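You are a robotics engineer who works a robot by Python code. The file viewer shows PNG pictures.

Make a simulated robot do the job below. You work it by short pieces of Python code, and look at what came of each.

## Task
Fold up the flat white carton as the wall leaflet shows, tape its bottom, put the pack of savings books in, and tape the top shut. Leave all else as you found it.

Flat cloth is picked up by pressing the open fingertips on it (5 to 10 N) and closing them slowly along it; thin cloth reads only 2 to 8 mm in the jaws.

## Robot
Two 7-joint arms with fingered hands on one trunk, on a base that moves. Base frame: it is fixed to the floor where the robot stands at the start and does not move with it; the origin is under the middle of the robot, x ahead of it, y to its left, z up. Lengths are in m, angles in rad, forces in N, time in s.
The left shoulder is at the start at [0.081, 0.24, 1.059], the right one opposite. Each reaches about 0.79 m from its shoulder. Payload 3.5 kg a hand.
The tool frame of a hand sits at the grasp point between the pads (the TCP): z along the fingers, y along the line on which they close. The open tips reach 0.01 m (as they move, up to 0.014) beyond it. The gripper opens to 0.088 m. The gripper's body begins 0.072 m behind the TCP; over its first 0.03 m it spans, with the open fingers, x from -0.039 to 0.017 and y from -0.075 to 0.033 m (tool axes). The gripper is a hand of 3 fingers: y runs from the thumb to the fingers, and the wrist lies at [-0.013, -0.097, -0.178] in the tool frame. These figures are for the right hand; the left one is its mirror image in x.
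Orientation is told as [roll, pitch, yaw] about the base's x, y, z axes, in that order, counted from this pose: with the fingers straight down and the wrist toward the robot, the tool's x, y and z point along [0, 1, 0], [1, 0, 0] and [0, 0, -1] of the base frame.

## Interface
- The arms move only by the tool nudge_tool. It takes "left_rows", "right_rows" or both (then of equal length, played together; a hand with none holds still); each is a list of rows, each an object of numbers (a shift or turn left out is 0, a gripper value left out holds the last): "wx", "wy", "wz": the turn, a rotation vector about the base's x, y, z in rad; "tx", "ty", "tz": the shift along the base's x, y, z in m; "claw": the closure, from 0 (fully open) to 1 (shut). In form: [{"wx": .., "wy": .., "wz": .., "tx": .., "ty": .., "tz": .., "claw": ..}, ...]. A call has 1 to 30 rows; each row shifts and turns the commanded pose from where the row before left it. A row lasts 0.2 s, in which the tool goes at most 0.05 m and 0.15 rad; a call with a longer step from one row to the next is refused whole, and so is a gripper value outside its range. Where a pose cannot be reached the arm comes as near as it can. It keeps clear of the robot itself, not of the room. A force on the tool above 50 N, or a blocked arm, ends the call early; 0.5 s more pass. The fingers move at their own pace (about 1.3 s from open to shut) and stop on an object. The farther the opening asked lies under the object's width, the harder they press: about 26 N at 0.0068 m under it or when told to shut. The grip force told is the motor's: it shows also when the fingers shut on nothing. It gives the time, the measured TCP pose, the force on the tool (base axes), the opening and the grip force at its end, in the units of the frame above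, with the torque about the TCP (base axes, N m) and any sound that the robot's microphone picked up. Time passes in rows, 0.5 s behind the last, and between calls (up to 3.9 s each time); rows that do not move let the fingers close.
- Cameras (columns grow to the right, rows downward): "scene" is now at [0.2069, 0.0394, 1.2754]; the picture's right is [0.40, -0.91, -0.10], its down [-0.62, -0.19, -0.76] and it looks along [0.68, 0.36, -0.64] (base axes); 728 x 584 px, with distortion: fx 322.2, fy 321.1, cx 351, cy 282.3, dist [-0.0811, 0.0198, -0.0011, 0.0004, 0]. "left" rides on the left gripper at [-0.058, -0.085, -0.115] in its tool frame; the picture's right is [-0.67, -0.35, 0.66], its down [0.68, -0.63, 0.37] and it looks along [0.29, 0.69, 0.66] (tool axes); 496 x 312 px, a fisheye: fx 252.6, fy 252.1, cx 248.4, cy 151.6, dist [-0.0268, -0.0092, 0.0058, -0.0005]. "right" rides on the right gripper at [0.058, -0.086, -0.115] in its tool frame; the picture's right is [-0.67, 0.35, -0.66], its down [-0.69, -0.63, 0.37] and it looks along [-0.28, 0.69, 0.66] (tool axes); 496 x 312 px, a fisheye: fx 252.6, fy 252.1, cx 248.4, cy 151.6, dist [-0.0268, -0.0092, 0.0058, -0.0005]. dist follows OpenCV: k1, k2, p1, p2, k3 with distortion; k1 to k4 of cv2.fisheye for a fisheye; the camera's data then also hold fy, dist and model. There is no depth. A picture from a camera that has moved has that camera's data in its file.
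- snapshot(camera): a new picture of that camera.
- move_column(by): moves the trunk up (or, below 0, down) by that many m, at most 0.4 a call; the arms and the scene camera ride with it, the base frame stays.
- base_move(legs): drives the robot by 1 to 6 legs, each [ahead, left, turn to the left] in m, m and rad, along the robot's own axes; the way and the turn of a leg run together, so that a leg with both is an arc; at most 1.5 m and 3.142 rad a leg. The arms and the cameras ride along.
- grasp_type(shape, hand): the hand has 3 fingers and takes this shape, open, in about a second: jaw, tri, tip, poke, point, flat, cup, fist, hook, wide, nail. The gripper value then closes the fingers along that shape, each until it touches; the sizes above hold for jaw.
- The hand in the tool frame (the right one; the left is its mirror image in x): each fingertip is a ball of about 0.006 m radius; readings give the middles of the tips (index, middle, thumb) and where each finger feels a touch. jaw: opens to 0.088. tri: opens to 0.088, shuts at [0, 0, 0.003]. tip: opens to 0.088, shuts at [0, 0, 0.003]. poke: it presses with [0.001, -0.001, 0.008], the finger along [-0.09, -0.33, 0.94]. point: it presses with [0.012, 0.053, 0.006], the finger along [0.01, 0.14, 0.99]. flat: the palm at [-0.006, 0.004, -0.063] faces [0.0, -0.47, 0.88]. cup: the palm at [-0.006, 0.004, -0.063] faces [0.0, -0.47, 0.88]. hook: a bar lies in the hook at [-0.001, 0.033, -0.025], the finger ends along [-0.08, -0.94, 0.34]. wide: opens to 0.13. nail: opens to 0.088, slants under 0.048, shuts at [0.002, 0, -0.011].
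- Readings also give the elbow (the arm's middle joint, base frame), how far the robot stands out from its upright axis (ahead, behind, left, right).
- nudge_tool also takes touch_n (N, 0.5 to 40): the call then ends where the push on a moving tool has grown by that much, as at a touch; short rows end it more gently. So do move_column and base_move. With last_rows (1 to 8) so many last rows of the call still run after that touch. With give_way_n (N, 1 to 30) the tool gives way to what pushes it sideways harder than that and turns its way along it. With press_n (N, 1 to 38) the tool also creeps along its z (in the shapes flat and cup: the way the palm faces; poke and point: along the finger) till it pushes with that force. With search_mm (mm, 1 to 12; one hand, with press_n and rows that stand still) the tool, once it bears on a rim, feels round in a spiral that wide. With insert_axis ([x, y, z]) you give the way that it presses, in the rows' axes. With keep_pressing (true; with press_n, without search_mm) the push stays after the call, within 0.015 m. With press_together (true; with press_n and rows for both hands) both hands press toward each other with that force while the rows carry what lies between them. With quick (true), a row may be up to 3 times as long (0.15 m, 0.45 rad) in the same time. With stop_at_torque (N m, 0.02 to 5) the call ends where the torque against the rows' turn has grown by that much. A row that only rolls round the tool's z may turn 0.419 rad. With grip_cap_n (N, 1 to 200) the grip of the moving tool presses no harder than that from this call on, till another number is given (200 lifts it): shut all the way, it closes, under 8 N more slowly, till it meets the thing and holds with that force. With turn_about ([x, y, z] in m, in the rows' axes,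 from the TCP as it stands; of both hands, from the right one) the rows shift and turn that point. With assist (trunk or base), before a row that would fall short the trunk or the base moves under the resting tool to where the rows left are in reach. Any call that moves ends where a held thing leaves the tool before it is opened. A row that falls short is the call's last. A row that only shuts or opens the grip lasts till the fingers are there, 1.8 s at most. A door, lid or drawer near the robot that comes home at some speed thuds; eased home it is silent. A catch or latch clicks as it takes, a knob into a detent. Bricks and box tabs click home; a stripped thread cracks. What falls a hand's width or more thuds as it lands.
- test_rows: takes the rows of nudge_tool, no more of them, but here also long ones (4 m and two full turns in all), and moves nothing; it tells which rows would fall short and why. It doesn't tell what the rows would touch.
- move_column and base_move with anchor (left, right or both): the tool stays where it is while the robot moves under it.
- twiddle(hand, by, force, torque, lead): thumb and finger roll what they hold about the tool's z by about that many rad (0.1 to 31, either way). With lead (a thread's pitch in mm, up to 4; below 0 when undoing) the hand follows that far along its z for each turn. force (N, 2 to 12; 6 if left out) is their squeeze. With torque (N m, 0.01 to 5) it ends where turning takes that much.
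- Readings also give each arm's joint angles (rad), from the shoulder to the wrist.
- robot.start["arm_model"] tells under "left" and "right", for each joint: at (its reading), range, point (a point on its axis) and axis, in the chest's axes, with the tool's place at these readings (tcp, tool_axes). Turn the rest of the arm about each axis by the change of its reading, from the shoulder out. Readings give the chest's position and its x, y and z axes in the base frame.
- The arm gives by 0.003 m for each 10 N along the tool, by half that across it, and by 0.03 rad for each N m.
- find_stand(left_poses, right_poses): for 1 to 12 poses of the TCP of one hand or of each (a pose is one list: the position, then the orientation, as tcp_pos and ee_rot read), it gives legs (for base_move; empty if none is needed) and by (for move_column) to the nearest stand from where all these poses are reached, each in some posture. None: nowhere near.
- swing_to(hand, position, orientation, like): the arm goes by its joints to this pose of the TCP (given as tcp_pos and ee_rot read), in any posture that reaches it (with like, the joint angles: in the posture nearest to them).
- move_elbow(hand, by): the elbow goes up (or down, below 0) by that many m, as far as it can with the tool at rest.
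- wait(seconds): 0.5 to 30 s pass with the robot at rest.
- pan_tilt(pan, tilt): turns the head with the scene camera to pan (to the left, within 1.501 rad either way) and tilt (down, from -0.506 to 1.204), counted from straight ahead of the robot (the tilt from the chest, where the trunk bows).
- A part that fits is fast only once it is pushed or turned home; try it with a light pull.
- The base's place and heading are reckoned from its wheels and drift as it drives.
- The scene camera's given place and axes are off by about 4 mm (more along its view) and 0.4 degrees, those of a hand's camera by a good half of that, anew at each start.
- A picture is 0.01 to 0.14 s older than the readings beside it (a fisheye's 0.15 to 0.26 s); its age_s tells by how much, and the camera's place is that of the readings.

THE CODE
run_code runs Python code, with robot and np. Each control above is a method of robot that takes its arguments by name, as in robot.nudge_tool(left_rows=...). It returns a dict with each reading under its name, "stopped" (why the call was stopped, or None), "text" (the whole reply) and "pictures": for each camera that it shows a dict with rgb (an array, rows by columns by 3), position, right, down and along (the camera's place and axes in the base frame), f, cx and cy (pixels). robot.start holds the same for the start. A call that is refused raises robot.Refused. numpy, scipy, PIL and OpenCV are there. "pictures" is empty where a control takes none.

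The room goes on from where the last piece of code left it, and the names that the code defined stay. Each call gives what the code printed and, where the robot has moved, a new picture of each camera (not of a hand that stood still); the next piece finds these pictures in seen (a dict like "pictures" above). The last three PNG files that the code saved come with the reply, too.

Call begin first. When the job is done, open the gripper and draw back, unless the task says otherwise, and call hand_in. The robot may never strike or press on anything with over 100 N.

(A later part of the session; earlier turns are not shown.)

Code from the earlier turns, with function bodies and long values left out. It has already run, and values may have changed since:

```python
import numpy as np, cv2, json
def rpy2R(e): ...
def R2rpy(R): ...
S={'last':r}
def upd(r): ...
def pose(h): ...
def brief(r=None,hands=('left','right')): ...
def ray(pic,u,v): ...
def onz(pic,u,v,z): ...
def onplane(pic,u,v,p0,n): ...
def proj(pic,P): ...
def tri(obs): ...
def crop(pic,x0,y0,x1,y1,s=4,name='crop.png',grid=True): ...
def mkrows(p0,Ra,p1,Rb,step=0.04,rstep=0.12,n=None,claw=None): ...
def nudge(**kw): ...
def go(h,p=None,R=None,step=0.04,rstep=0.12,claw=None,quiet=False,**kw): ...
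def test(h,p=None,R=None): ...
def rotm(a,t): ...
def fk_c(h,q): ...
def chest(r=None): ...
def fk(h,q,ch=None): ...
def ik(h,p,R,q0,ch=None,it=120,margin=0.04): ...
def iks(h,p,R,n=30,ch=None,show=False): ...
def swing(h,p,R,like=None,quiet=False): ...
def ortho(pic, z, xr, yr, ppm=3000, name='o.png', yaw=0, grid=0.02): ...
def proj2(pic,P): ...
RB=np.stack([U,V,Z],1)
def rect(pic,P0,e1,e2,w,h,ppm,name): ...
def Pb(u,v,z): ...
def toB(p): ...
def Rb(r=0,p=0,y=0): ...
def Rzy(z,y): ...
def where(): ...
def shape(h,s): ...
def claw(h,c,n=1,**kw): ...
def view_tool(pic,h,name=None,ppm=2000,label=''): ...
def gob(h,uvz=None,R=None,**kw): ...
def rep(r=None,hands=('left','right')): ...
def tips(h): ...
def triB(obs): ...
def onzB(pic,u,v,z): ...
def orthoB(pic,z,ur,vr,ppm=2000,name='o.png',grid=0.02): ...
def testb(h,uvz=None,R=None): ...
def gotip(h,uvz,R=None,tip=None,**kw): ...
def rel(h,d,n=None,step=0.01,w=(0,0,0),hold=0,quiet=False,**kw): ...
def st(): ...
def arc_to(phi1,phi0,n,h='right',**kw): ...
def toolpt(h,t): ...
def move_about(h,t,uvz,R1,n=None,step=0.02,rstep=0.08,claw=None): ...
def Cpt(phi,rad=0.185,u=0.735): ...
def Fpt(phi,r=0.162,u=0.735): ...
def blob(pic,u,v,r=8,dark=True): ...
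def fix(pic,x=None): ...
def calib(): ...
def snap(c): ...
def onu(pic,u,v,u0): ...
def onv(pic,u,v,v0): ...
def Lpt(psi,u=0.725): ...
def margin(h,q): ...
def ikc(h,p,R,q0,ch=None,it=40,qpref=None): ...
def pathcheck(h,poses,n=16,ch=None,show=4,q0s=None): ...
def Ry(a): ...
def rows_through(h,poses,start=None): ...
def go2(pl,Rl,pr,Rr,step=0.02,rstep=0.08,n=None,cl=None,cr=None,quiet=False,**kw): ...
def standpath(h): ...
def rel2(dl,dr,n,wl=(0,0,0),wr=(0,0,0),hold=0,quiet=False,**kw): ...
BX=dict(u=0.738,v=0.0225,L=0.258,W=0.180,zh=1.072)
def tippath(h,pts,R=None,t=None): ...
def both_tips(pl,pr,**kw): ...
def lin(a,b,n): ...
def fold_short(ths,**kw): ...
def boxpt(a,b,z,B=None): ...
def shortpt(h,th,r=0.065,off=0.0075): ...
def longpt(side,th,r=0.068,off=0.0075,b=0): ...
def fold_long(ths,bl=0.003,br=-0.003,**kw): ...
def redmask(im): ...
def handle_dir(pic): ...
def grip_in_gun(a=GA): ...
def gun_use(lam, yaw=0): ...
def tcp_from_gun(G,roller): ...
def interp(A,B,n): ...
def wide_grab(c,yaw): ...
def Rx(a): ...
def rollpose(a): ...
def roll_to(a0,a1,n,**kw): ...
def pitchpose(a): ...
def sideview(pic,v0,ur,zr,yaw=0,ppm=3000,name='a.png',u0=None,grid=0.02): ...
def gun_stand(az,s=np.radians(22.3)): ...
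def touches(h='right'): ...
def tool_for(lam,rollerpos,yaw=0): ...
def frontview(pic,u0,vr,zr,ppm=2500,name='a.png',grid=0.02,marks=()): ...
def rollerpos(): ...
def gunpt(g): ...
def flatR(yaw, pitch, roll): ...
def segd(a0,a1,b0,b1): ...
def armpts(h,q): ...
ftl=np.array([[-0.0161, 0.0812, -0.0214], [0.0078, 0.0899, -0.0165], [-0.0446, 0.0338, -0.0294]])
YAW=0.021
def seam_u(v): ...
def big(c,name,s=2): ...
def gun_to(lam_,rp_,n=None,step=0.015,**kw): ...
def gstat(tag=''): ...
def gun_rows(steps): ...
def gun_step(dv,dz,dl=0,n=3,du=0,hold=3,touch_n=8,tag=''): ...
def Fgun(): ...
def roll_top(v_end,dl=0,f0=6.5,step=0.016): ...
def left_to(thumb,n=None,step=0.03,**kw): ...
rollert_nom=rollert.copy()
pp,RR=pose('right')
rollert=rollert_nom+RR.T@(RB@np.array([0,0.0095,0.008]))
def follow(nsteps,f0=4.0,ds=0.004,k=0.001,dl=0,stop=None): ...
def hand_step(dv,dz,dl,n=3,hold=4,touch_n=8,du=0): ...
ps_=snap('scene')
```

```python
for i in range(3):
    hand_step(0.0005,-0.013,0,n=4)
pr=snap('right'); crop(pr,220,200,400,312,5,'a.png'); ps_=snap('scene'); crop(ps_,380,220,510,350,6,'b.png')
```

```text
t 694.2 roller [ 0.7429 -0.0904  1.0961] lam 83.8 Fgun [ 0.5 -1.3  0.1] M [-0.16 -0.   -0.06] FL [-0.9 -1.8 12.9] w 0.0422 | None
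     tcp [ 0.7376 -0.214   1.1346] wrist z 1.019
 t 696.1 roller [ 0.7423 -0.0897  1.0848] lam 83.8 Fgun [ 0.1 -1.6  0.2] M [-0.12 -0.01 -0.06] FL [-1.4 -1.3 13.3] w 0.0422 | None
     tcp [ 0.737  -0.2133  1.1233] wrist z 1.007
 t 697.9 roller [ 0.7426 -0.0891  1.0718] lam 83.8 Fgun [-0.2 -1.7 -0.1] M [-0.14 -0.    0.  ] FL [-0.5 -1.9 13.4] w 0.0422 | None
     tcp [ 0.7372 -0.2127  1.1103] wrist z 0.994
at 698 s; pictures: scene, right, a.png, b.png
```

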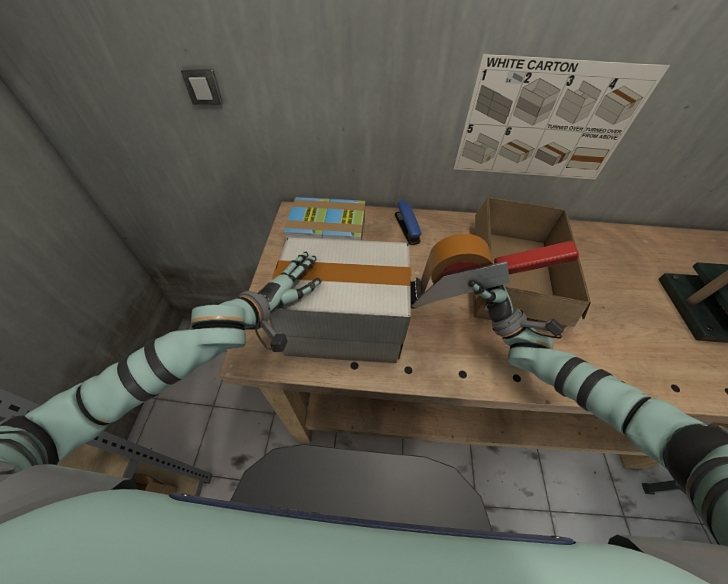

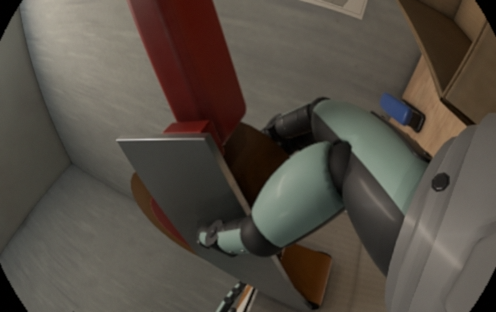

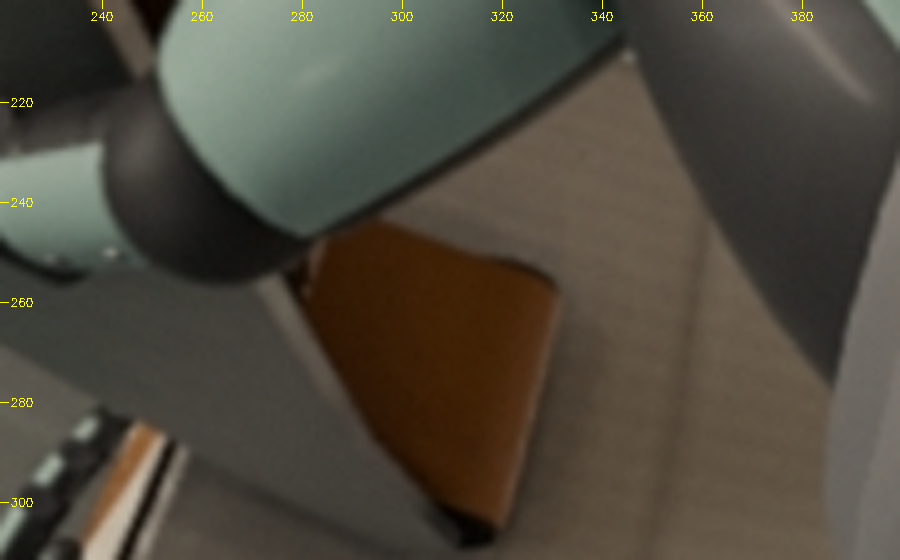

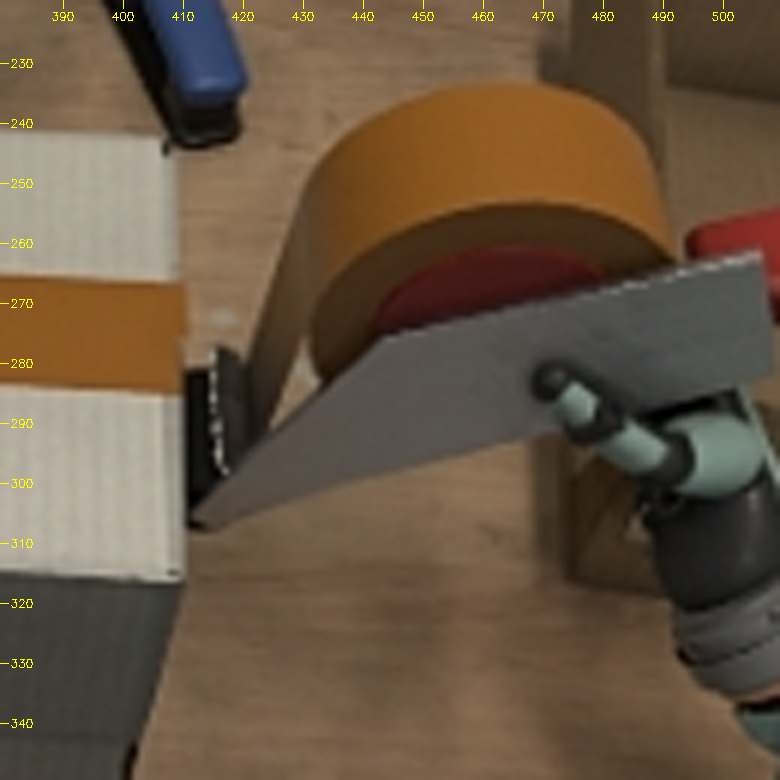

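```python
hand_step(-0.02,0.0,0,n=5,touch_n=3)
hand_step(-0.02,0.0,0,n=5,touch_n=3)
hand_step(-0.02,0.0,0,n=5,touch_n=3)
pr=big('right','a.png'); ps_=snap('scene'); crop(ps_,380,220,510,350,6,'b.png')
```

```text
t 700.2 roller [ 0.7422 -0.1092  1.0711] lam 84.2 Fgun [ 0.  -0.1  0. ] M [-0.   -0.01  0.01] FL [ 0.1 -1.9 13.7] w 0.0419 | None
     tcp [ 0.7371 -0.233   1.1088] wrist z 0.992
 t 702.5 roller [ 0.7434 -0.1299  1.0726] lam 84.2 Fgun [0. 0. 0.] M [-0.05 -0.    0.  ] FL [-0.4 -1.4 12.9] w 0.0419 | None
     tcp [ 0.7382 -0.2537  1.1103] wrist z 0.993
 t 704.5 roller [ 0.7448 -0.1496  1.0718] lam 84.2 Fgun [0.1 0.  0. ] M [-0.02 -0.02  0.  ] FL [-0.4 -1.6 13.1] w 0.0419 | None
     tcp [ 0.7397 -0.2734  1.1095] wrist z 0.993
at 705 s; pictures: scene, right, a.png, b.png
```

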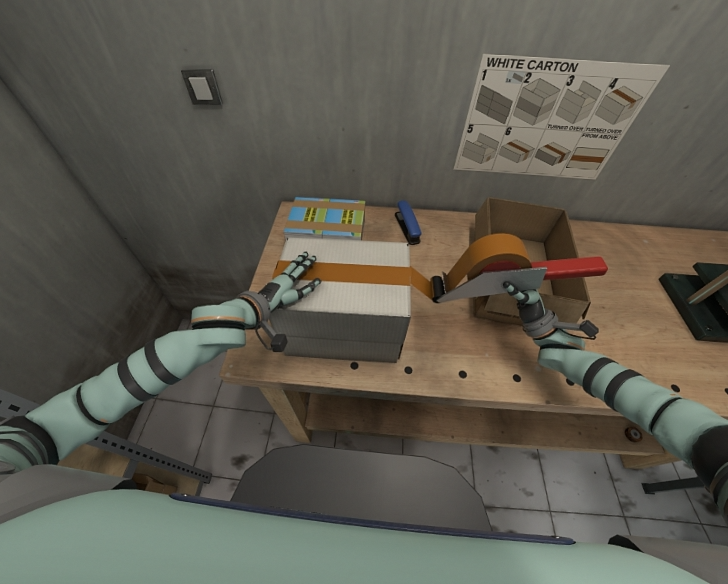

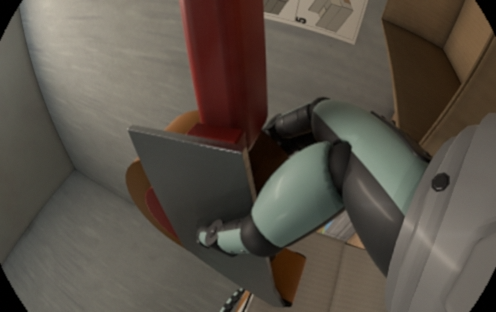

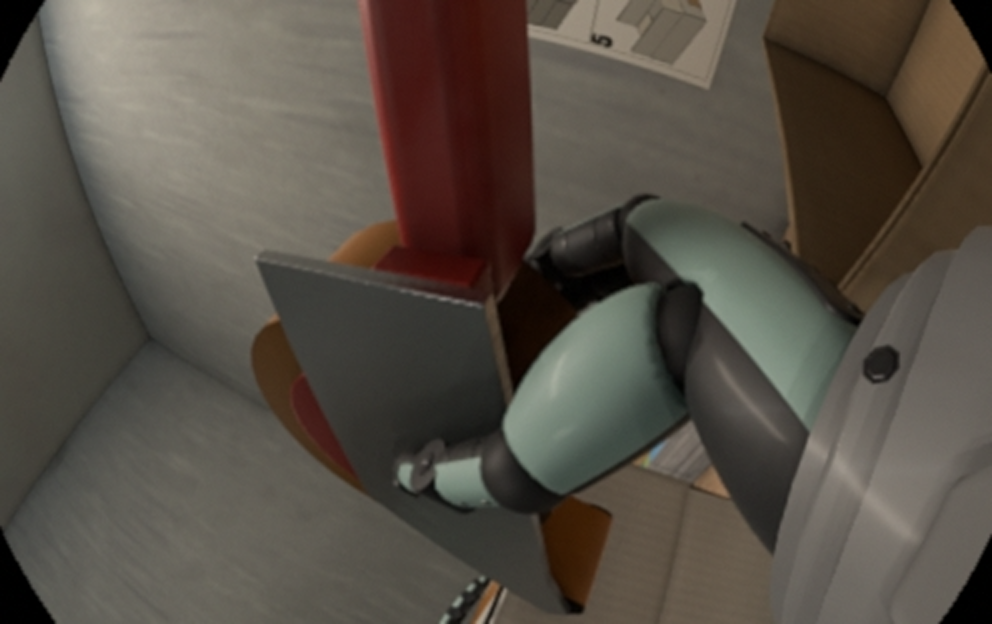

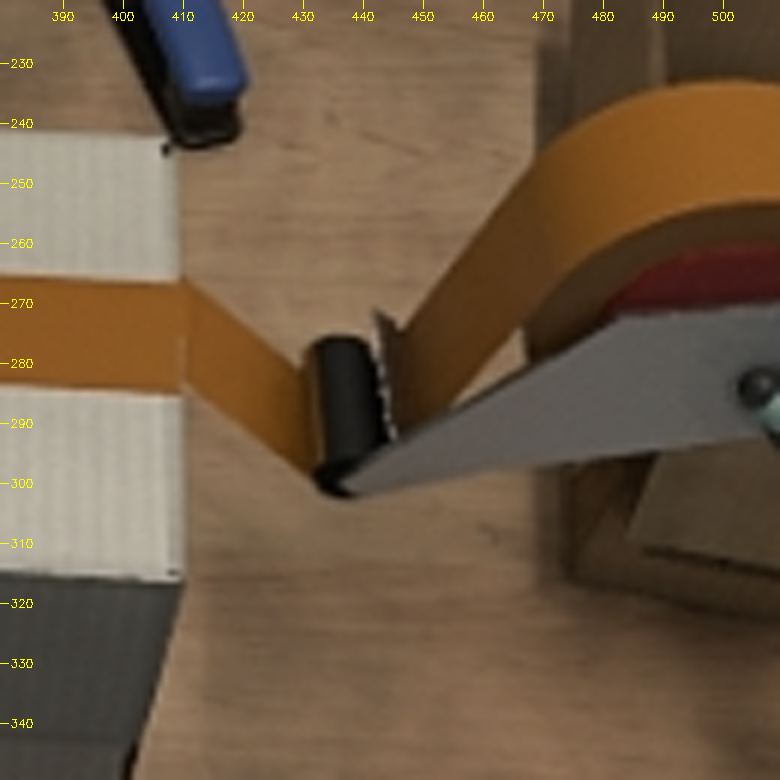

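```python
def benchdist(P):  # distance of a bench-frame point from the bench slab (u>0.578, 0.82<z<0.88)
    du=max(0.578-P[0],0); dz=max(P[2]-0.88,0.80-P[2],0); return np.hypot(du,dz)
SPH=[((0,0.045,-0.06),0.018),((0,-0.0,-0.08),0.035),((-0.007,-0.05,-0.12),0.04),((-0.013,-0.097,-0.178),0.05),((0.058,-0.086,-0.115),0.025)]
def handclear(pp,RR):
    return [round(benchdist(toB(pp+RR@np.array(c_)))-r_,3) for c_,r_ in SPH]
c0_,C0_=chest()
for yaw_,E in [(-0.4,(0.68,-0.085)),(-0.55,(0.69,-0.075)),(-0.55,(0.67,-0.075)),(-0.7,(0.69,-0.07))]:
    d_=np.array([np.sin(yaw_),-np.cos(yaw_)])
    for dzt in (0,-0.12,-0.2):
        ch_=(c0_+np.array([0,0,dzt]),C0_); qq=np.array(S['last']['right_joint angles']); out=[]
        for lam_,z_ in [(85,1.06),(100,1.065),(112,1.065),(112,1.025)]:
            rp_=np.r_[np.array(E)+0.012*d_,z_]; pp,RR=tool_for(lam_,rp_,yaw_)
            for k in range(4): qq,e=ikc('right',pp,RR,qq,ch_)
        P_=fk('right',qq,ch_)[2]
        print(yaw_,E,dzt,'e%.3f'%e,np.round(qq,2).tolist(),'wr',np.round(toB(P_[5]),3),'el',np.round(toB(P_[3]),3),handclear(pp,RR))
```

```text
-0.4 (0.68, -0.085) 0 e0.000 [0.15, 0.2, -0.79, 0.76, -0.03, 2.05, 1.48] wr [ 0.504 -0.232  0.835] el [ 0.349 -0.317  1.062] [np.float64(0.049), np.float64(0.013), np.float64(-0.015), np.float64(0.024), np.float64(0.064)]
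-0.4 (0.68, -0.085) -0.12 e0.000 [0.0, 0.46, -0.79, 1.55, 0.33, 1.51, 1.44] wr [ 0.504 -0.232  0.835] el [ 0.302 -0.397  0.956] [np.float64(0.049), np.float64(0.013), np.float64(-0.015), np.float64(0.024), np.float64(0.064)]
-0.4 (0.68, -0.085) -0.2 e0.000 [-0.04, 0.53, -0.71, 1.88, 0.52, 1.23, 1.38] wr [ 0.504 -0.232  0.835] el [ 0.29  -0.418  0.884] [np.float64(0.049), np.float64(0.013), np.float64(-0.015), np.float64(0.024), np.float64(0.064)]
-0.55 (0.69, -0.075) 0 e0.000 [0.13, 0.11, -0.76, 0.75, -0.04, 2.1, 1.31] wr [ 0.494 -0.194  0.835] el [ 0.343 -0.293  1.058] [np.float64(0.049), np.float64(0.013), np.float64(-0.005), np.float64(0.034), np.float64(0.078)]
-0.55 (0.69, -0.075) -0.12 e0.000 [-0.03, 0.36, -0.77, 1.54, 0.31, 1.54, 1.26] wr [ 0.494 -0.194  0.835] el [ 0.292 -0.367  0.944] [np.float64(0.049), np.float64(0.013), np.float64(-0.005), np.float64(0.034), np.float64(0.078)]
-0.55 (0.69, -0.075) -0.2 e0.000 [-0.06, 0.42, -0.73, 1.87, 0.5, 1.28, 1.18] wr [ 0.494 -0.194  0.835] el [ 0.282 -0.385  0.87 ] [np.float64(0.049), np.float64(0.013), np.float64(-0.005), np.float64(0.034), np.float64(0.078)]
-0.55 (0.67, -0.075) 0 e0.000 [0.07, 0.13, -0.77, 0.83, -0.06, 2.09, 1.29] wr [ 0.474 -0.194  0.835] el [ 0.324 -0.3    1.055] [np.float64(0.049), np.float64(0.014), np.float64(0.015), np.float64(0.054), np.float64(0.096)]
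-0.55 (0.67, -0.075) -0.12 e0.000 [-0.08, 0.37, -0.79, 1.59, 0.28, 1.56, 1.24] wr [ 0.474 -0.194  0.835] el [ 0.276 -0.371  0.946] [np.float64(0.049), np.float64(0.014), np.float64(0.015), np.float64(0.054), np.float64(0.096)]
-0.55 (0.67, -0.075) -0.2 e0.000 [-0.12, 0.43, -0.74, 1.92, 0.46, 1.29, 1.17] wr [ 0.474 -0.194  0.835] el [ 0.265 -0.388  0.872] [np.float64(0.049), np.float64(0.014), np.float64(0.015), np.float64(0.054), np.float64(0.096)]
-0.7 (0.69, -0.07) 0 e0.000 [0.1, 0.03, -0.74, 0.73, -0.08, 2.19, 1.12] wr [ 0.478 -0.159  0.835] el [ 0.333 -0.27   1.056] [np.float64(0.049), np.float64(0.014), np.float64(0.012), np.float64(0.05), np.float64(0.097)]
-0.7 (0.69, -0.07) -0.12 e0.000 [-0.06, 0.27, -0.79, 1.53, 0.27, 1.63, 1.06] wr [ 0.478 -0.159  0.835] el [ 0.281 -0.341  0.938] [np.float64(0.049), np.float64(0.014), np.float64(0.012), np.float64(0.05), np.float64(0.097)]
-0.7 (0.69, -0.07) -0.2 e0.000 [-0.08, 0.33, -0.78, 1.87, 0.45, 1.38, 0.96] wr [ 0.478 -0.159  0.835] el [ 0.275 -0.359  0.862] [np.float64(0.049), np.float64(0.014), np.float64(0.012), np.float64(0.05), np.float64(0.097)]
at 705 s; pictures: none, as the robot has not moved
```

```python
r=rel('left',[0,0,0.04],step=0.01,quiet=True); gstat()
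RPULL=Rb(0,0.45,-0.15)
rows=move_about('left',ftl[1],np.array([0.852,-0.055,1.12]),RPULL,step=0.03,rstep=0.08)
print(len(rows),robot.test_rows(left_rows=rows)['text'])
r=nudge(left_rows=rows); rep(r); print(np.round(tips('left'),4))
ps_=snap('scene'); orthoB(ps_,1.0725,(0.54,0.88),(-0.22,0.22),2000,'a.png')
```

```text
t 705.8 roller [ 0.7447 -0.1482  1.0719] lam 84.2 Fgun [-0.7  0.1 -0.4] M [-0.02 -0.01 -0.02] FL [-0.  -0.4 -0.3] w 0.0416 | None
11 every row is in reach
left fingertips at the last pose, as now bent (base frame): [[0.848, 0.023, 1.13], [0.853, 0.047, 1.122], [0.805, -0.005, 1.156]]
t 709.0 stopped: None
  left [0.763, -0.0515, 1.1428] rpy [0.005, 0.448, -0.148] F [-0.1, 0.2, 0.8] M [-0.0, -0.01, 0.02] w 0.0583 g 0.0 q [1.21, 0.26, -0.8, 1.28, 1.67, -2.18, 1.62] elb [0.59, 0.19, 1.27]
  right [0.7408, -0.2735, 1.1109] rpy [2.21, 0.0, 0.026] F [-0.7, -0.0, -5.0] M [-0.04, 0.07, 0.02] w 0.0413 g 25.3 q [0.43, 0.82, -0.96, 1.17, 0.2, 1.38, 2.01] elb [0.42, -0.47, 1.17]
  >> right_touch: [[0.0045, 0.0278, 0.0025], [-0.0093, 0.0285, 0.0043], [0.0003, -0.0255, 0.0028]]
[[ 0.8457 -0.0802  1.129 ]
 [ 0.8532 -0.0573  1.1196]
 [ 0.7989 -0.1031  1.154 ]]
at 709 s; pictures: scene, left, a.png
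```

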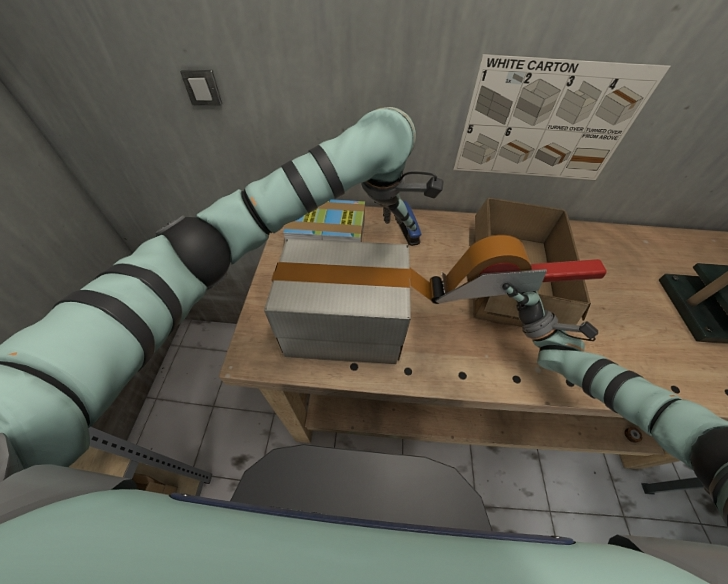

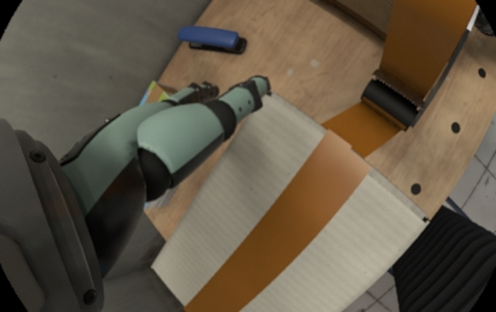

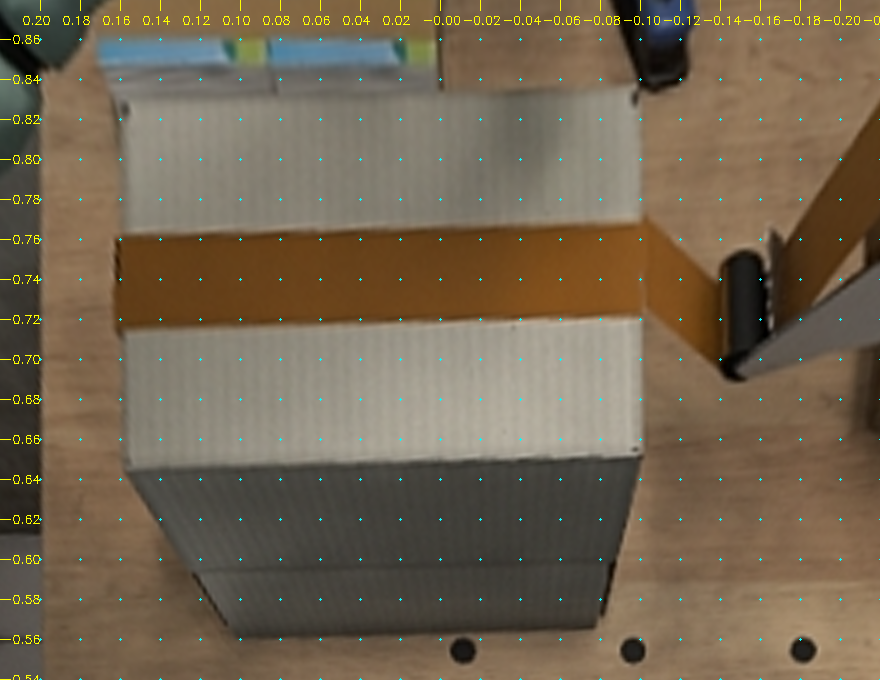

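```python
r=rel('left',[0,0,-0.062],step=0.01,touch_n=3,quiet=True); gstat(); print(np.round(tips('left'),4))
r=rel('left',[-0.04,0.0,0],step=0.005,touch_n=4,hold=2,quiet=True); gstat(); print(np.round(tips('left'),4),touches('left'))
ps_=snap('scene'); orthoB(ps_,1.0725,(0.54,0.88),(-0.22,0.22),2000,'a.png')
```

```text
t 711.9 roller [ 0.7457 -0.1492  1.0733] lam 84.2 Fgun [-0.1 -0.5 -0.2] M [-0.02 -0.02 -0.01] FL [-0.3  0.7 -0.1] w 0.0413 | None
[[ 0.8443 -0.0798  1.0687]
 [ 0.8517 -0.0568  1.0592]
 [ 0.7974 -0.1026  1.0936]]
 t 714.3 roller [ 0.7458 -0.1492  1.0733] lam 84.2 Fgun [-0.2 -0.2 -0.1] M [-0.03  0.    0.  ] FL [ 0.4 -0.2  0.2] w 0.0413 | None
[[ 0.8044 -0.0798  1.0681]
 [ 0.815  -0.0567  1.06  ]
 [ 0.7576 -0.1027  1.0931]] []
at 714 s; pictures: scene, left, a.png
```

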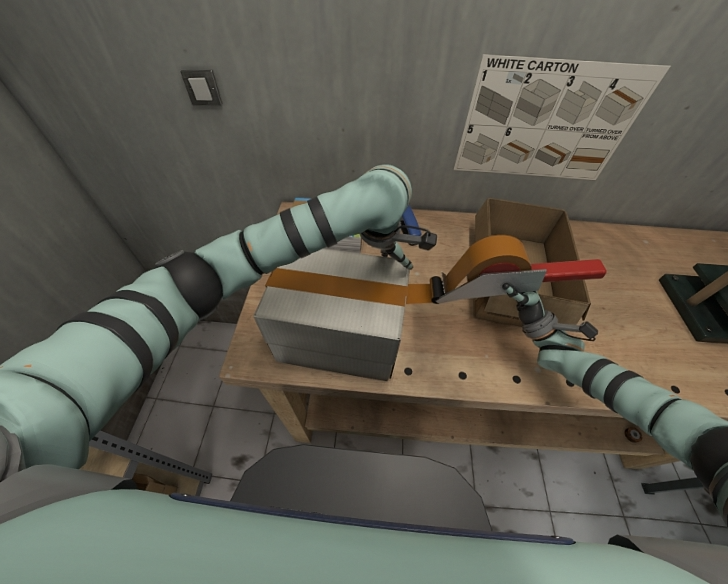

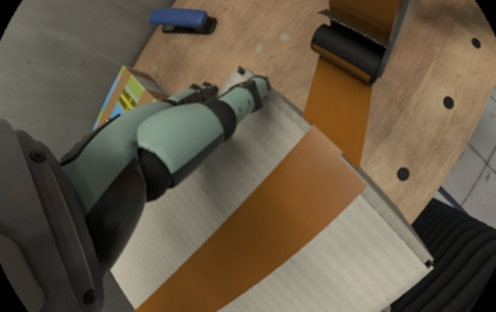

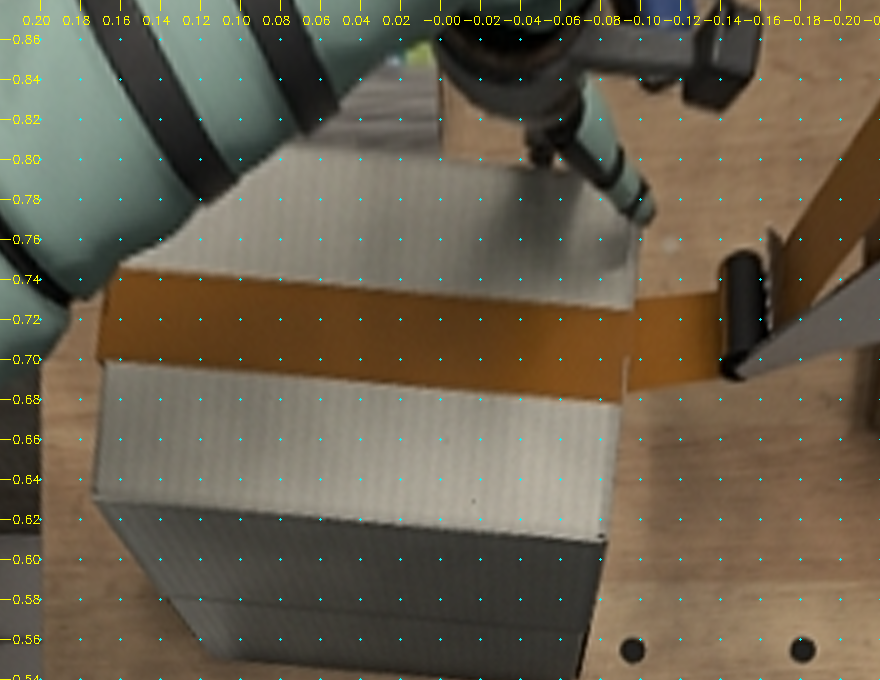

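```python
def stage(dfinger,dyawL,rp_,yaw_,lam_=84.2,n=10):
    pL,RL_=pose('left'); RLn=rotm([0,0,1],dyawL)@RL_
    rowsL=move_about('left',ftl[1],toolpt('left',ftl[1])+np.array(dfinger),RLn,n=n)
    pp,RR=tool_for(lam_,rp_,yaw_); rowsR=move_about('right',rollert,np.array(rp_),RR,n=n)
    t_=robot.test_rows(left_rows=rowsL,right_rows=rowsR)['text'].split('\n')[0]; print(t_)
    if t_.startswith('every row'):
        r_=nudge(left_rows=rowsL,right_rows=rowsR,touch_n=5); rep(r_)
stage([-0.024,-0.018,0],-0.2,(0.672,-0.156,1.073),-0.22)
ps_=snap('scene'); orthoB(ps_,1.0725,(0.52,0.86),(-0.22,0.22),2000,'a.png')
```

```text
every row is in reach
t 719.6 stopped: None
  left [0.7011, -0.0517, 1.0819] rpy [0.003, 0.446, -0.348] F [1.4, 0.3, 0.3] M [0.0, -0.06, 0.06] w 0.0602 g 0.1 q [1.02, 0.28, -0.88, 1.53, 1.58, -2.13, 1.54] elb [0.57, 0.22, 1.22]
  right [0.6339, -0.2757, 1.1093] rpy [2.21, -0.009, -0.216] F [-0.8, -0.0, -3.5] M [0.0, 0.03, -0.02] w 0.0415 g 26.0 q [0.0, 0.92, -0.78, 1.66, 0.39, 1.22, 1.64] elb [0.31, -0.5, 1.16]
  >> left_touch: [[-0.017, 0.0747, -0.0254], -, -]
  >> right_touch: [[0.0052, 0.0279, 0.0028], [-0.0098, 0.0291, 0.0024], [-0.0003, -0.0258, 0.0026]]
at 720 s; pictures: scene, right, left, a.png
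```

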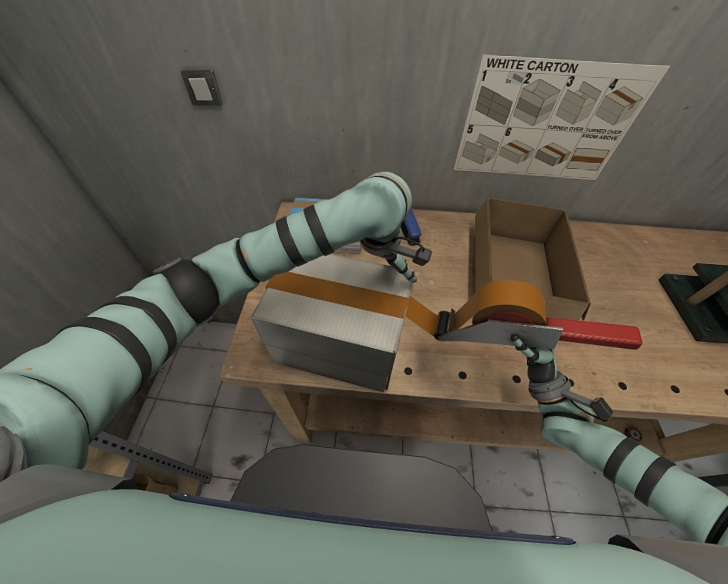

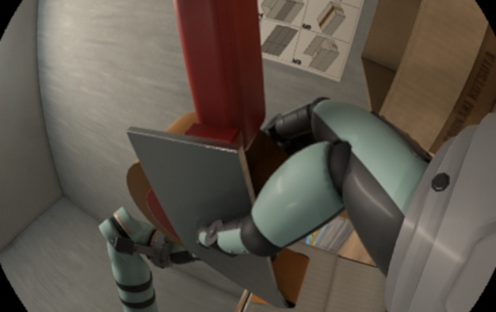

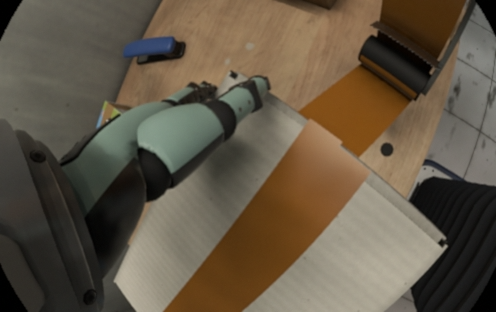

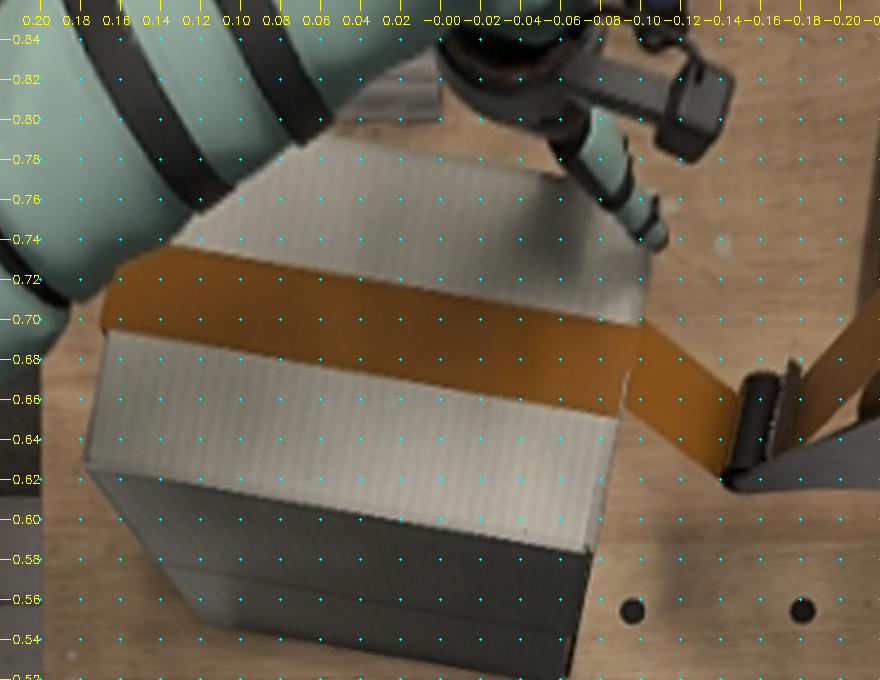

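```python
BX.update(u=0.695,v=0.036,yaw=-0.17)
r=rel('left',[0.012,0.004,0.0],step=0.006,quiet=True); r=rel('left',[0,0,0.06],step=0.02,quiet=True)
RPUSH=Rb(0.0,0.0,-0.3)
pa=boxpt(-0.125,0.105,1.125); pb=boxpt(-0.115,0.105,1.0)
rows=move_about('left',ftl[1],pa,RPUSH,step=0.03); t_=robot.test_rows(left_rows=rows)['text']; print(t_)
if t_.startswith('every'):
    r=nudge(left_rows=rows); rep(r,('left',))
    rows=move_about('left',ftl[1],pb,RPUSH,step=0.02); t_=robot.test_rows(left_rows=rows)['text']; print(t_)
    if t_.startswith('every'):
        r=nudge(left_rows=rows); rep(r,('left',)); print(np.round(tips('left'),4))
```

```text
left hand would fall short: row 8, 9, 10, 11, 12 (row 8: joint 4, 6 at its end (1 is at the shoulder); short by 0.009 m and 0.017 rad; the last pose is in reach with the trunk moved by -0.3 m; with assist the robot looks for a place from which the rows are in reach)
left fingertips at the last pose, as now bent (base frame): [[0.555, 0.209, 1.132], [0.569, 0.23, 1.13], [0.502, 0.189, 1.138]]
at 722 s; pictures: scene, left
```

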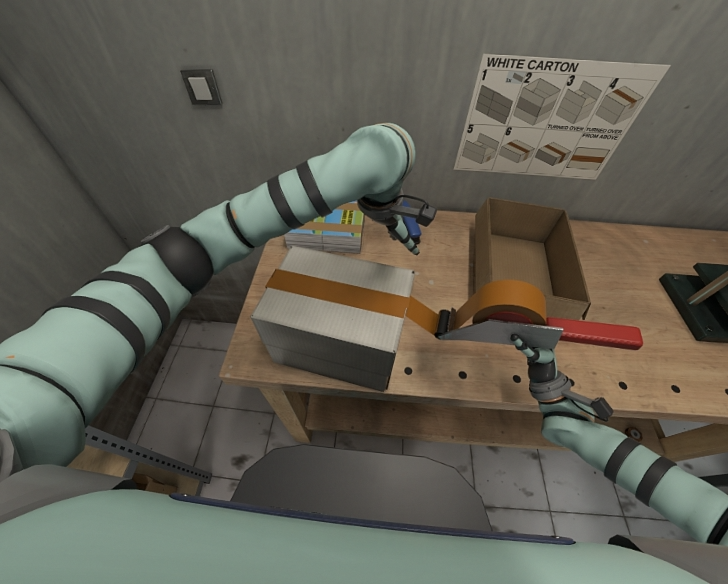

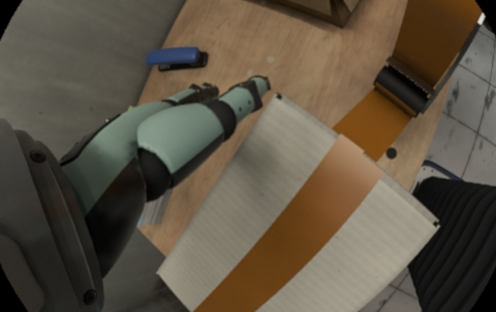

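```python
r=upd(robot.base_move(legs=[[-0.08,0,0]],anchor='both')); rep(r); where()
r=upd(robot.move_column(by=-0.10,anchor='both')); rep(r); where(); gstat()
r=upd(robot.pan_tilt(pan=0.1,tilt=0.8))
ps_=snap('scene'); orthoB(ps_,1.0725,(0.52,0.86),(-0.22,0.22),2000,'a.png')
```

```text
t 724.6 stopped: None
  left [0.7127, -0.0481, 1.1416] rpy [0.003, 0.446, -0.35] F [0.1, -0.2, -0.3] M [0.01, 0.02, -0.01] w 0.0593 g 0.1 q [1.25, 0.21, -0.75, 1.08, 1.59, -2.06, 1.23] elb [0.51, 0.17, 1.28]
  right [0.6329, -0.2762, 1.1097] rpy [2.211, -0.008, -0.219] F [0.2, -0.0, -4.8] M [0.01, -0.02, -0.01] w 0.0416 g 26.3 q [0.22, 0.83, -0.82, 1.43, 0.41, 1.18, 1.76] elb [0.29, -0.48, 1.15]
  >> right_touch: [[0.0047, 0.028, 0.0032], [-0.0094, 0.028, 0.0026], [-0.0008, -0.0256, 0.0032]]
robot uv [ 0.193 -0.037] hd 0.001 trunk [-0.429, 0.026]
  left [0.7127, -0.0481, 1.1416] rpy [0.003, 0.446, -0.35] F [0.1, -0.2, -0.3] w 0.0593 g 0.1 q [1.25, 0.21, -0.75, 1.08, 1.59, -2.06, 1.23] elb [0.51, 0.17, 1.28]
  right [0.6329, -0.2762, 1.1097] rpy [2.211, -0.008, -0.219] F [0.2, -0.0, -4.8] w 0.0416 g 26.3 q [0.22, 0.83, -0.82, 1.43, 0.41, 1.18, 1.76] elb [0.29, -0.48, 1.15]
t 726.8 stopped: None
  left [0.7122, -0.0483, 1.1433] rpy [0.003, 0.446, -0.35] F [0.7, 0.6, -0.8] M [-0.0, -0.04, 0.02] w 0.0593 g 0.1 q [1.46, 0.28, -0.72, 1.14, 1.9, -2.31, 1.45] elb [0.54, 0.18, 1.24]
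  right [0.632, -0.2777, 1.1099] rpy [2.21, -0.008, -0.219] F [0.1, 0.1, -3.7] M [-0.05, 0.02, 0.0] w 0.0413 g 25.9 q [0.17, 1.03, -0.65, 1.84, 0.68, 0.9, 1.71] elb [0.28, -0.53, 1.09]
  >> right_touch: [[0.0049, 0.0282, 0.0034], [-0.0091, 0.0276, 0.0028], [0.0003, -0.0264, 0.002]]
robot uv [ 0.193 -0.037] hd 0.001 trunk [-0.329, 0.126]
  left [0.7122, -0.0483, 1.1433] rpy [0.003, 0.446, -0.35] F [0.7, 0.6, -0.8] w 0.0593 g 0.1 q [1.46, 0.28, -0.72, 1.14, 1.9, -2.31, 1.45] elb [0.54, 0.18, 1.24]
  right [0.632, -0.2777, 1.1099] rpy [2.21, -0.008, -0.219] F [0.1, 0.1, -3.7] w 0.0413 g 25.9 q [0.17, 1.03, -0.65, 1.84, 0.68, 0.9, 1.71] elb [0.28, -0.53, 1.09]
 t 726.8 roller [ 0.6672 -0.1588  1.0723] lam 84.0 Fgun [0.1 0.1 0.4] M [-0.05  0.02  0.  ] FL [ 0.7  0.6 -0.8] w 0.0413 | None
at 728 s; pictures: scene, a.png
```

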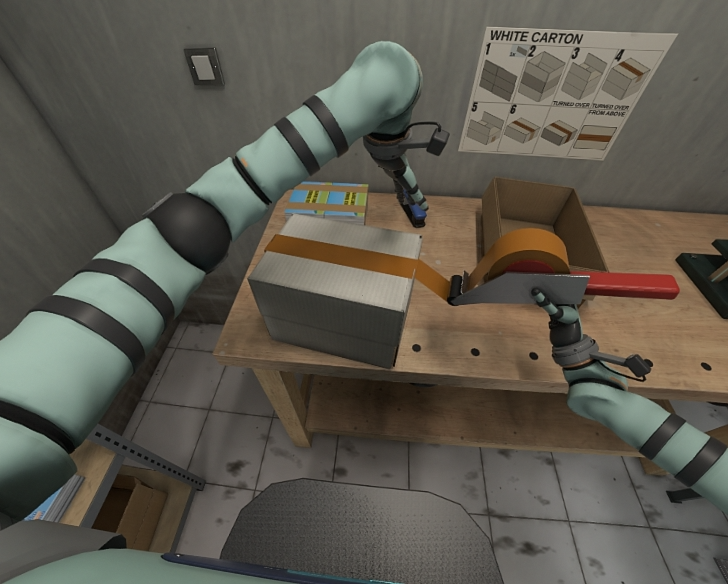

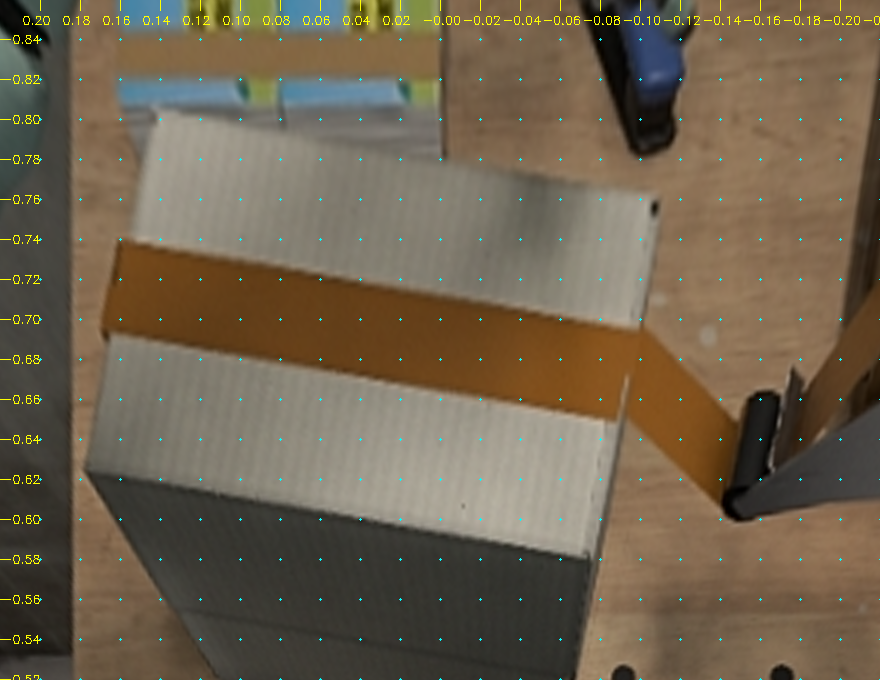

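```python
BX.update(u=0.694,v=0.035,yaw=-0.172)
RPUSH=Rb(0.0,-0.25,-0.3)
pa=boxpt(-0.125,0.105,1.125); pb=boxpt(-0.112,0.105,1.0)
rows=move_about('left',ftl[1],pa,RPUSH,step=0.03); t_=robot.test_rows(left_rows=rows)['text']; print(t_)
if t_.startswith('every'):
    r=nudge(left_rows=rows); rep(r,('left',))
    rows=move_about('left',ftl[1],pb,RPUSH,step=0.02); t_=robot.test_rows(left_rows=rows)['text']; print(t_)
    if t_.startswith('every'):
        r=nudge(left_rows=rows); rep(r,('left',)); print(np.round(tips('left'),4))
```

```text
left hand would fall short: row 10, 11, 12, 13 (row 10: joint 4 at its end (1 is at the shoulder); short by 0.016 m and 0.035 rad; the last pose is in reach with the trunk moved by -0.25 m; with assist the robot looks for a place from which the rows are in reach)
left fingertips at the last pose, as now bent (base frame): [[0.553, 0.207, 1.129], [0.567, 0.229, 1.13], [0.499, 0.187, 1.123]]
at 728 s; pictures: scene
```

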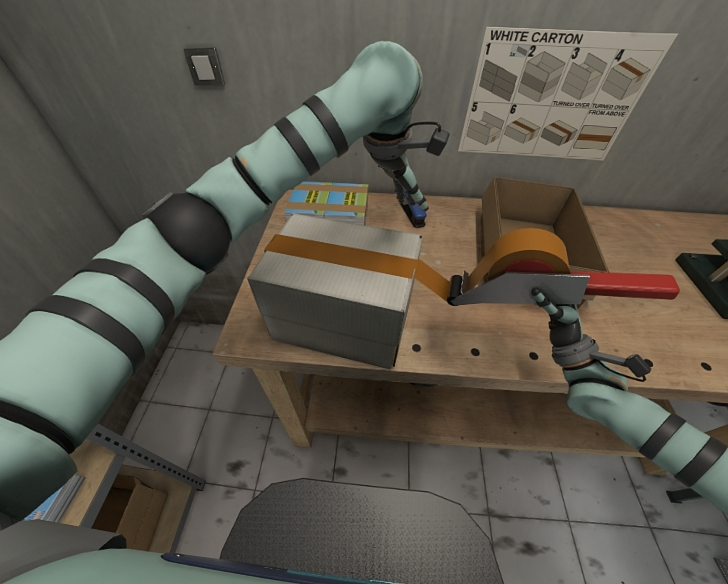

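```python
RPUSH=Rb(0.0,0.3,-0.3)
pa=boxpt(-0.118,0.105,1.105); pb=boxpt(-0.112,0.105,1.0)
rows=move_about('left',ftl[1],pa,RPUSH,step=0.03); t_=robot.test_rows(left_rows=rows)['text']; print(t_)
if t_.startswith('every'):
    r=nudge(left_rows=rows); rep(r,('left',))
    rows=move_about('left',ftl[1],pb,RPUSH,step=0.02); t_=robot.test_rows(left_rows=rows)['text']; print(t_)
    if t_.startswith('every'):
        r=nudge(left_rows=rows); rep(r,('left',)); print(np.round(tips('left'),4))
```

```text
every row is in reach
left fingertips at the last pose, as now bent (base frame): [[0.563, 0.206, 1.114], [0.576, 0.228, 1.109], [0.514, 0.186, 1.134]]
t 730.6 stopped: None
  left [0.5071, 0.1752, 1.1155] rpy [0.002, 0.305, -0.304] F [-0.2, -0.2, 0.3] M [0.01, 0.01, -0.01] w 0.0593 g 0.1 q [0.8, 1.2, -0.39, 2.48, 2.19, -2.19, 1.74] elb [0.39, 0.45, 1.21]
  >> right_touch: [[0.005, 0.0283, 0.0026], [-0.0095, 0.0275, 0.0024], [0.0005, -0.0262, 0.0032]]
every row is in reach
left fingertips at the last pose, as now bent (base frame): [[0.569, 0.209, 1.01], [0.582, 0.231, 1.005], [0.519, 0.188, 1.03]]
t 732.5 stopped: None
  left [0.512, 0.1804, 1.0113] rpy [-0.006, 0.297, -0.298] F [0.7, -0.9, -0.3] M [0.01, -0.01, -0.01] w 0.0593 g 0.1 q [0.42, 0.98, -0.39, 2.44, 1.72, -2.16, 1.52] elb [0.34, 0.44, 1.1]
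  >> right_touch: [[0.0052, 0.0279, 0.0027], [-0.0091, 0.0276, 0.0023], [0.0001, -0.0253, 0.0028]]
[[0.5898 0.1404 1.0088]
 [0.6054 0.1603 1.0041]
 [0.5379 0.1249 1.0293]]
at 732 s; pictures: scene, left
```

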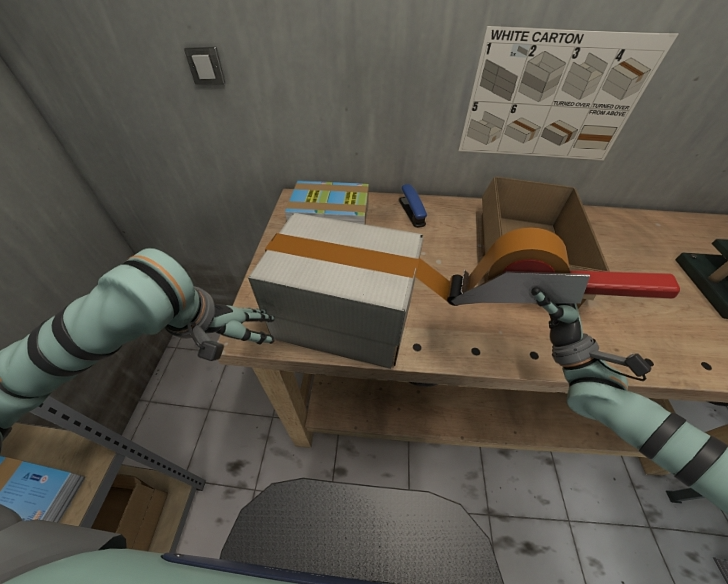

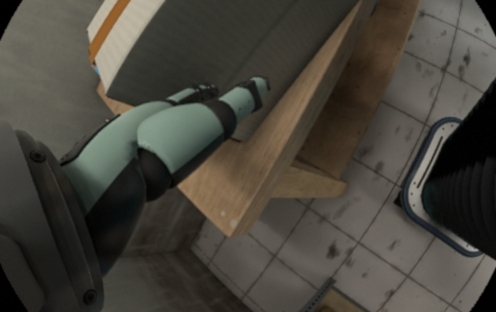

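```python
r=rel('left',[0.011,-0.002,-0.003],step=0.004,touch_n=3,quiet=True)
def arcpush(dpsi,cen_=(0.677,-0.073)):
    c_=toolpt('left',ftl[1]); cc=np.r_[cen_,c_[2]]; return cc+rotm([0,0,1],dpsi)@(c_-cc)-c_
stage(arcpush(-0.18),-0.12,(0.655,-0.145,1.073),-0.36)
ps_=snap('scene'); orthoB(ps_,1.0725,(0.52,0.88),(-0.20,0.24),2000,'a.png')
```

```text
every row is in reach
t 736.4 stopped: None
  left [0.5688, 0.1971, 1.0089] rpy [-0.003, 0.297, -0.417] F [0.5, 0.4, -0.4] M [-0.03, 0.01, -0.02] w 0.0593 g 0.0 q [0.46, 0.89, -0.31, 2.22, 1.73, -2.15, 1.2] elb [0.36, 0.42, 1.09]
  right [0.6045, -0.259, 1.1099] rpy [2.21, 0.0, -0.359] F [0.5, 0.1, -4.1] M [-0.02, 0.0, 0.0] w 0.0413 g 26.2 q [0.0, 0.92, -0.53, 2.0, 0.83, 0.78, 1.45] elb [0.23, -0.51, 1.06]
  >> right_touch: [[0.0048, 0.0277, 0.0031], [-0.0093, 0.0277, 0.0032], [0.0003, -0.0254, 0.003]]
at 736 s; pictures: scene, right, left, a.png
```

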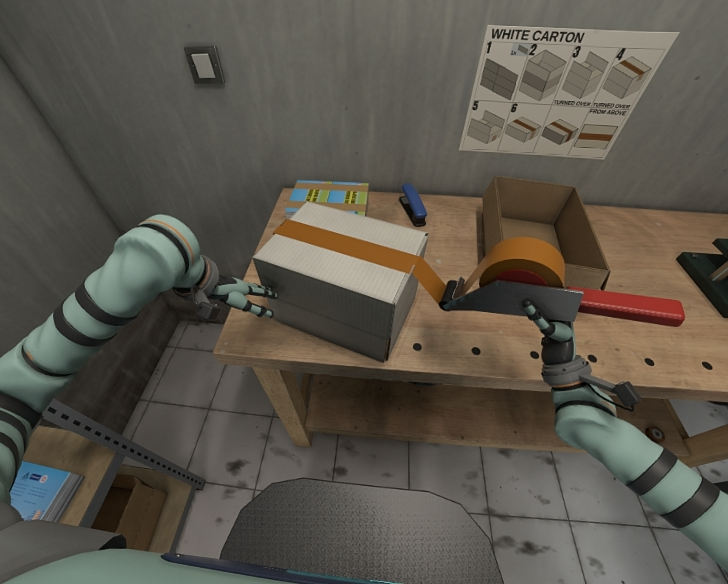

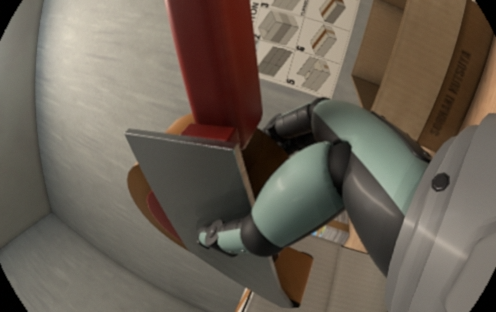

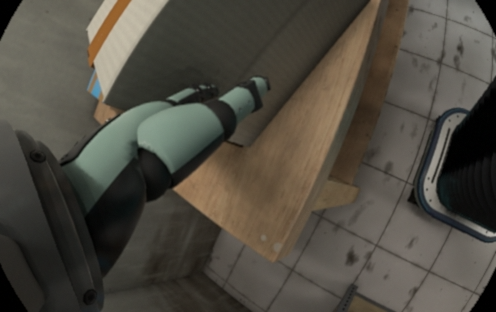

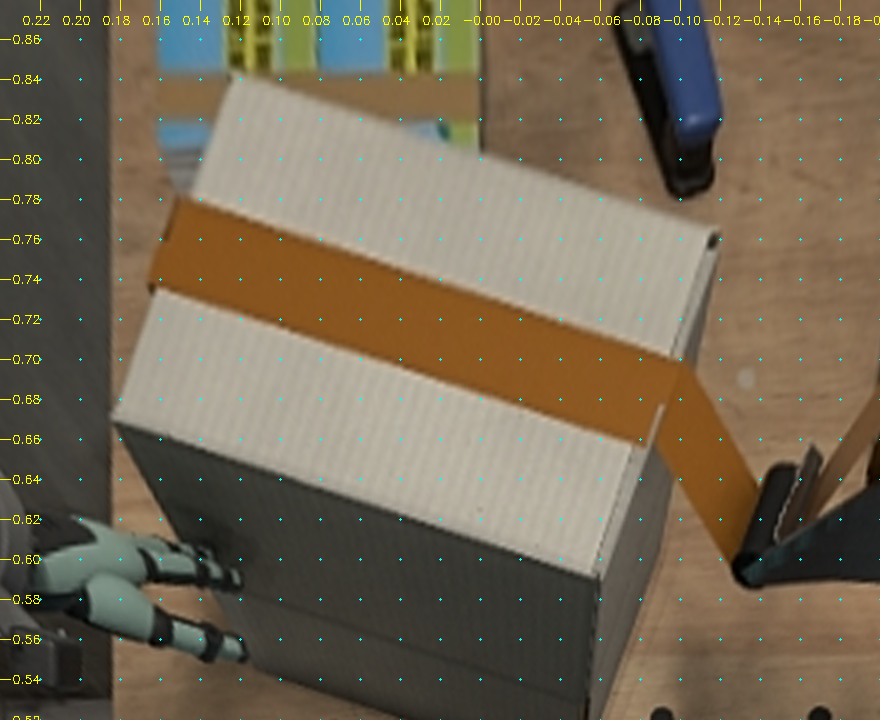

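```python
stage(arcpush(-0.29,(0.685,-0.065)),-0.22,(0.642,-0.128,1.073),-0.57)
r=rel('left',[-0.015,0.01,0],step=0.01,quiet=True)
ps_=snap('scene'); orthoB(ps_,1.0725,(0.52,0.92),(-0.20,0.24),2000,'a.png')
```

```text
every row is in reach
t 740.0 stopped: None
  left [0.6452, 0.2146, 1.008] rpy [-0.002, 0.295, -0.638] F [-0.4, 0.5, -0.3] M [-0.01, 0.0, -0.01] w 0.0593 g 0.0 q [0.6, 0.77, -0.27, 1.86, 1.73, -2.12, 0.74] elb [0.4, 0.38, 1.09]
  right [0.5668, -0.2268, 1.1109] rpy [2.215, -0.005, -0.571] F [0.5, 0.2, -4.3] M [-0.03, 0.0, -0.01] w 0.0415 g 25.8 q [-0.18, 0.64, -0.46, 2.16, 0.91, 0.67, 1.07] elb [0.18, -0.45, 1.01]
  >> right_touch: [[0.0044, 0.0278, 0.0029], [-0.0096, 0.0282, 0.0035], [-0.0007, -0.0263, 0.0031]]
at 741 s; pictures: scene, right, left, a.png
```

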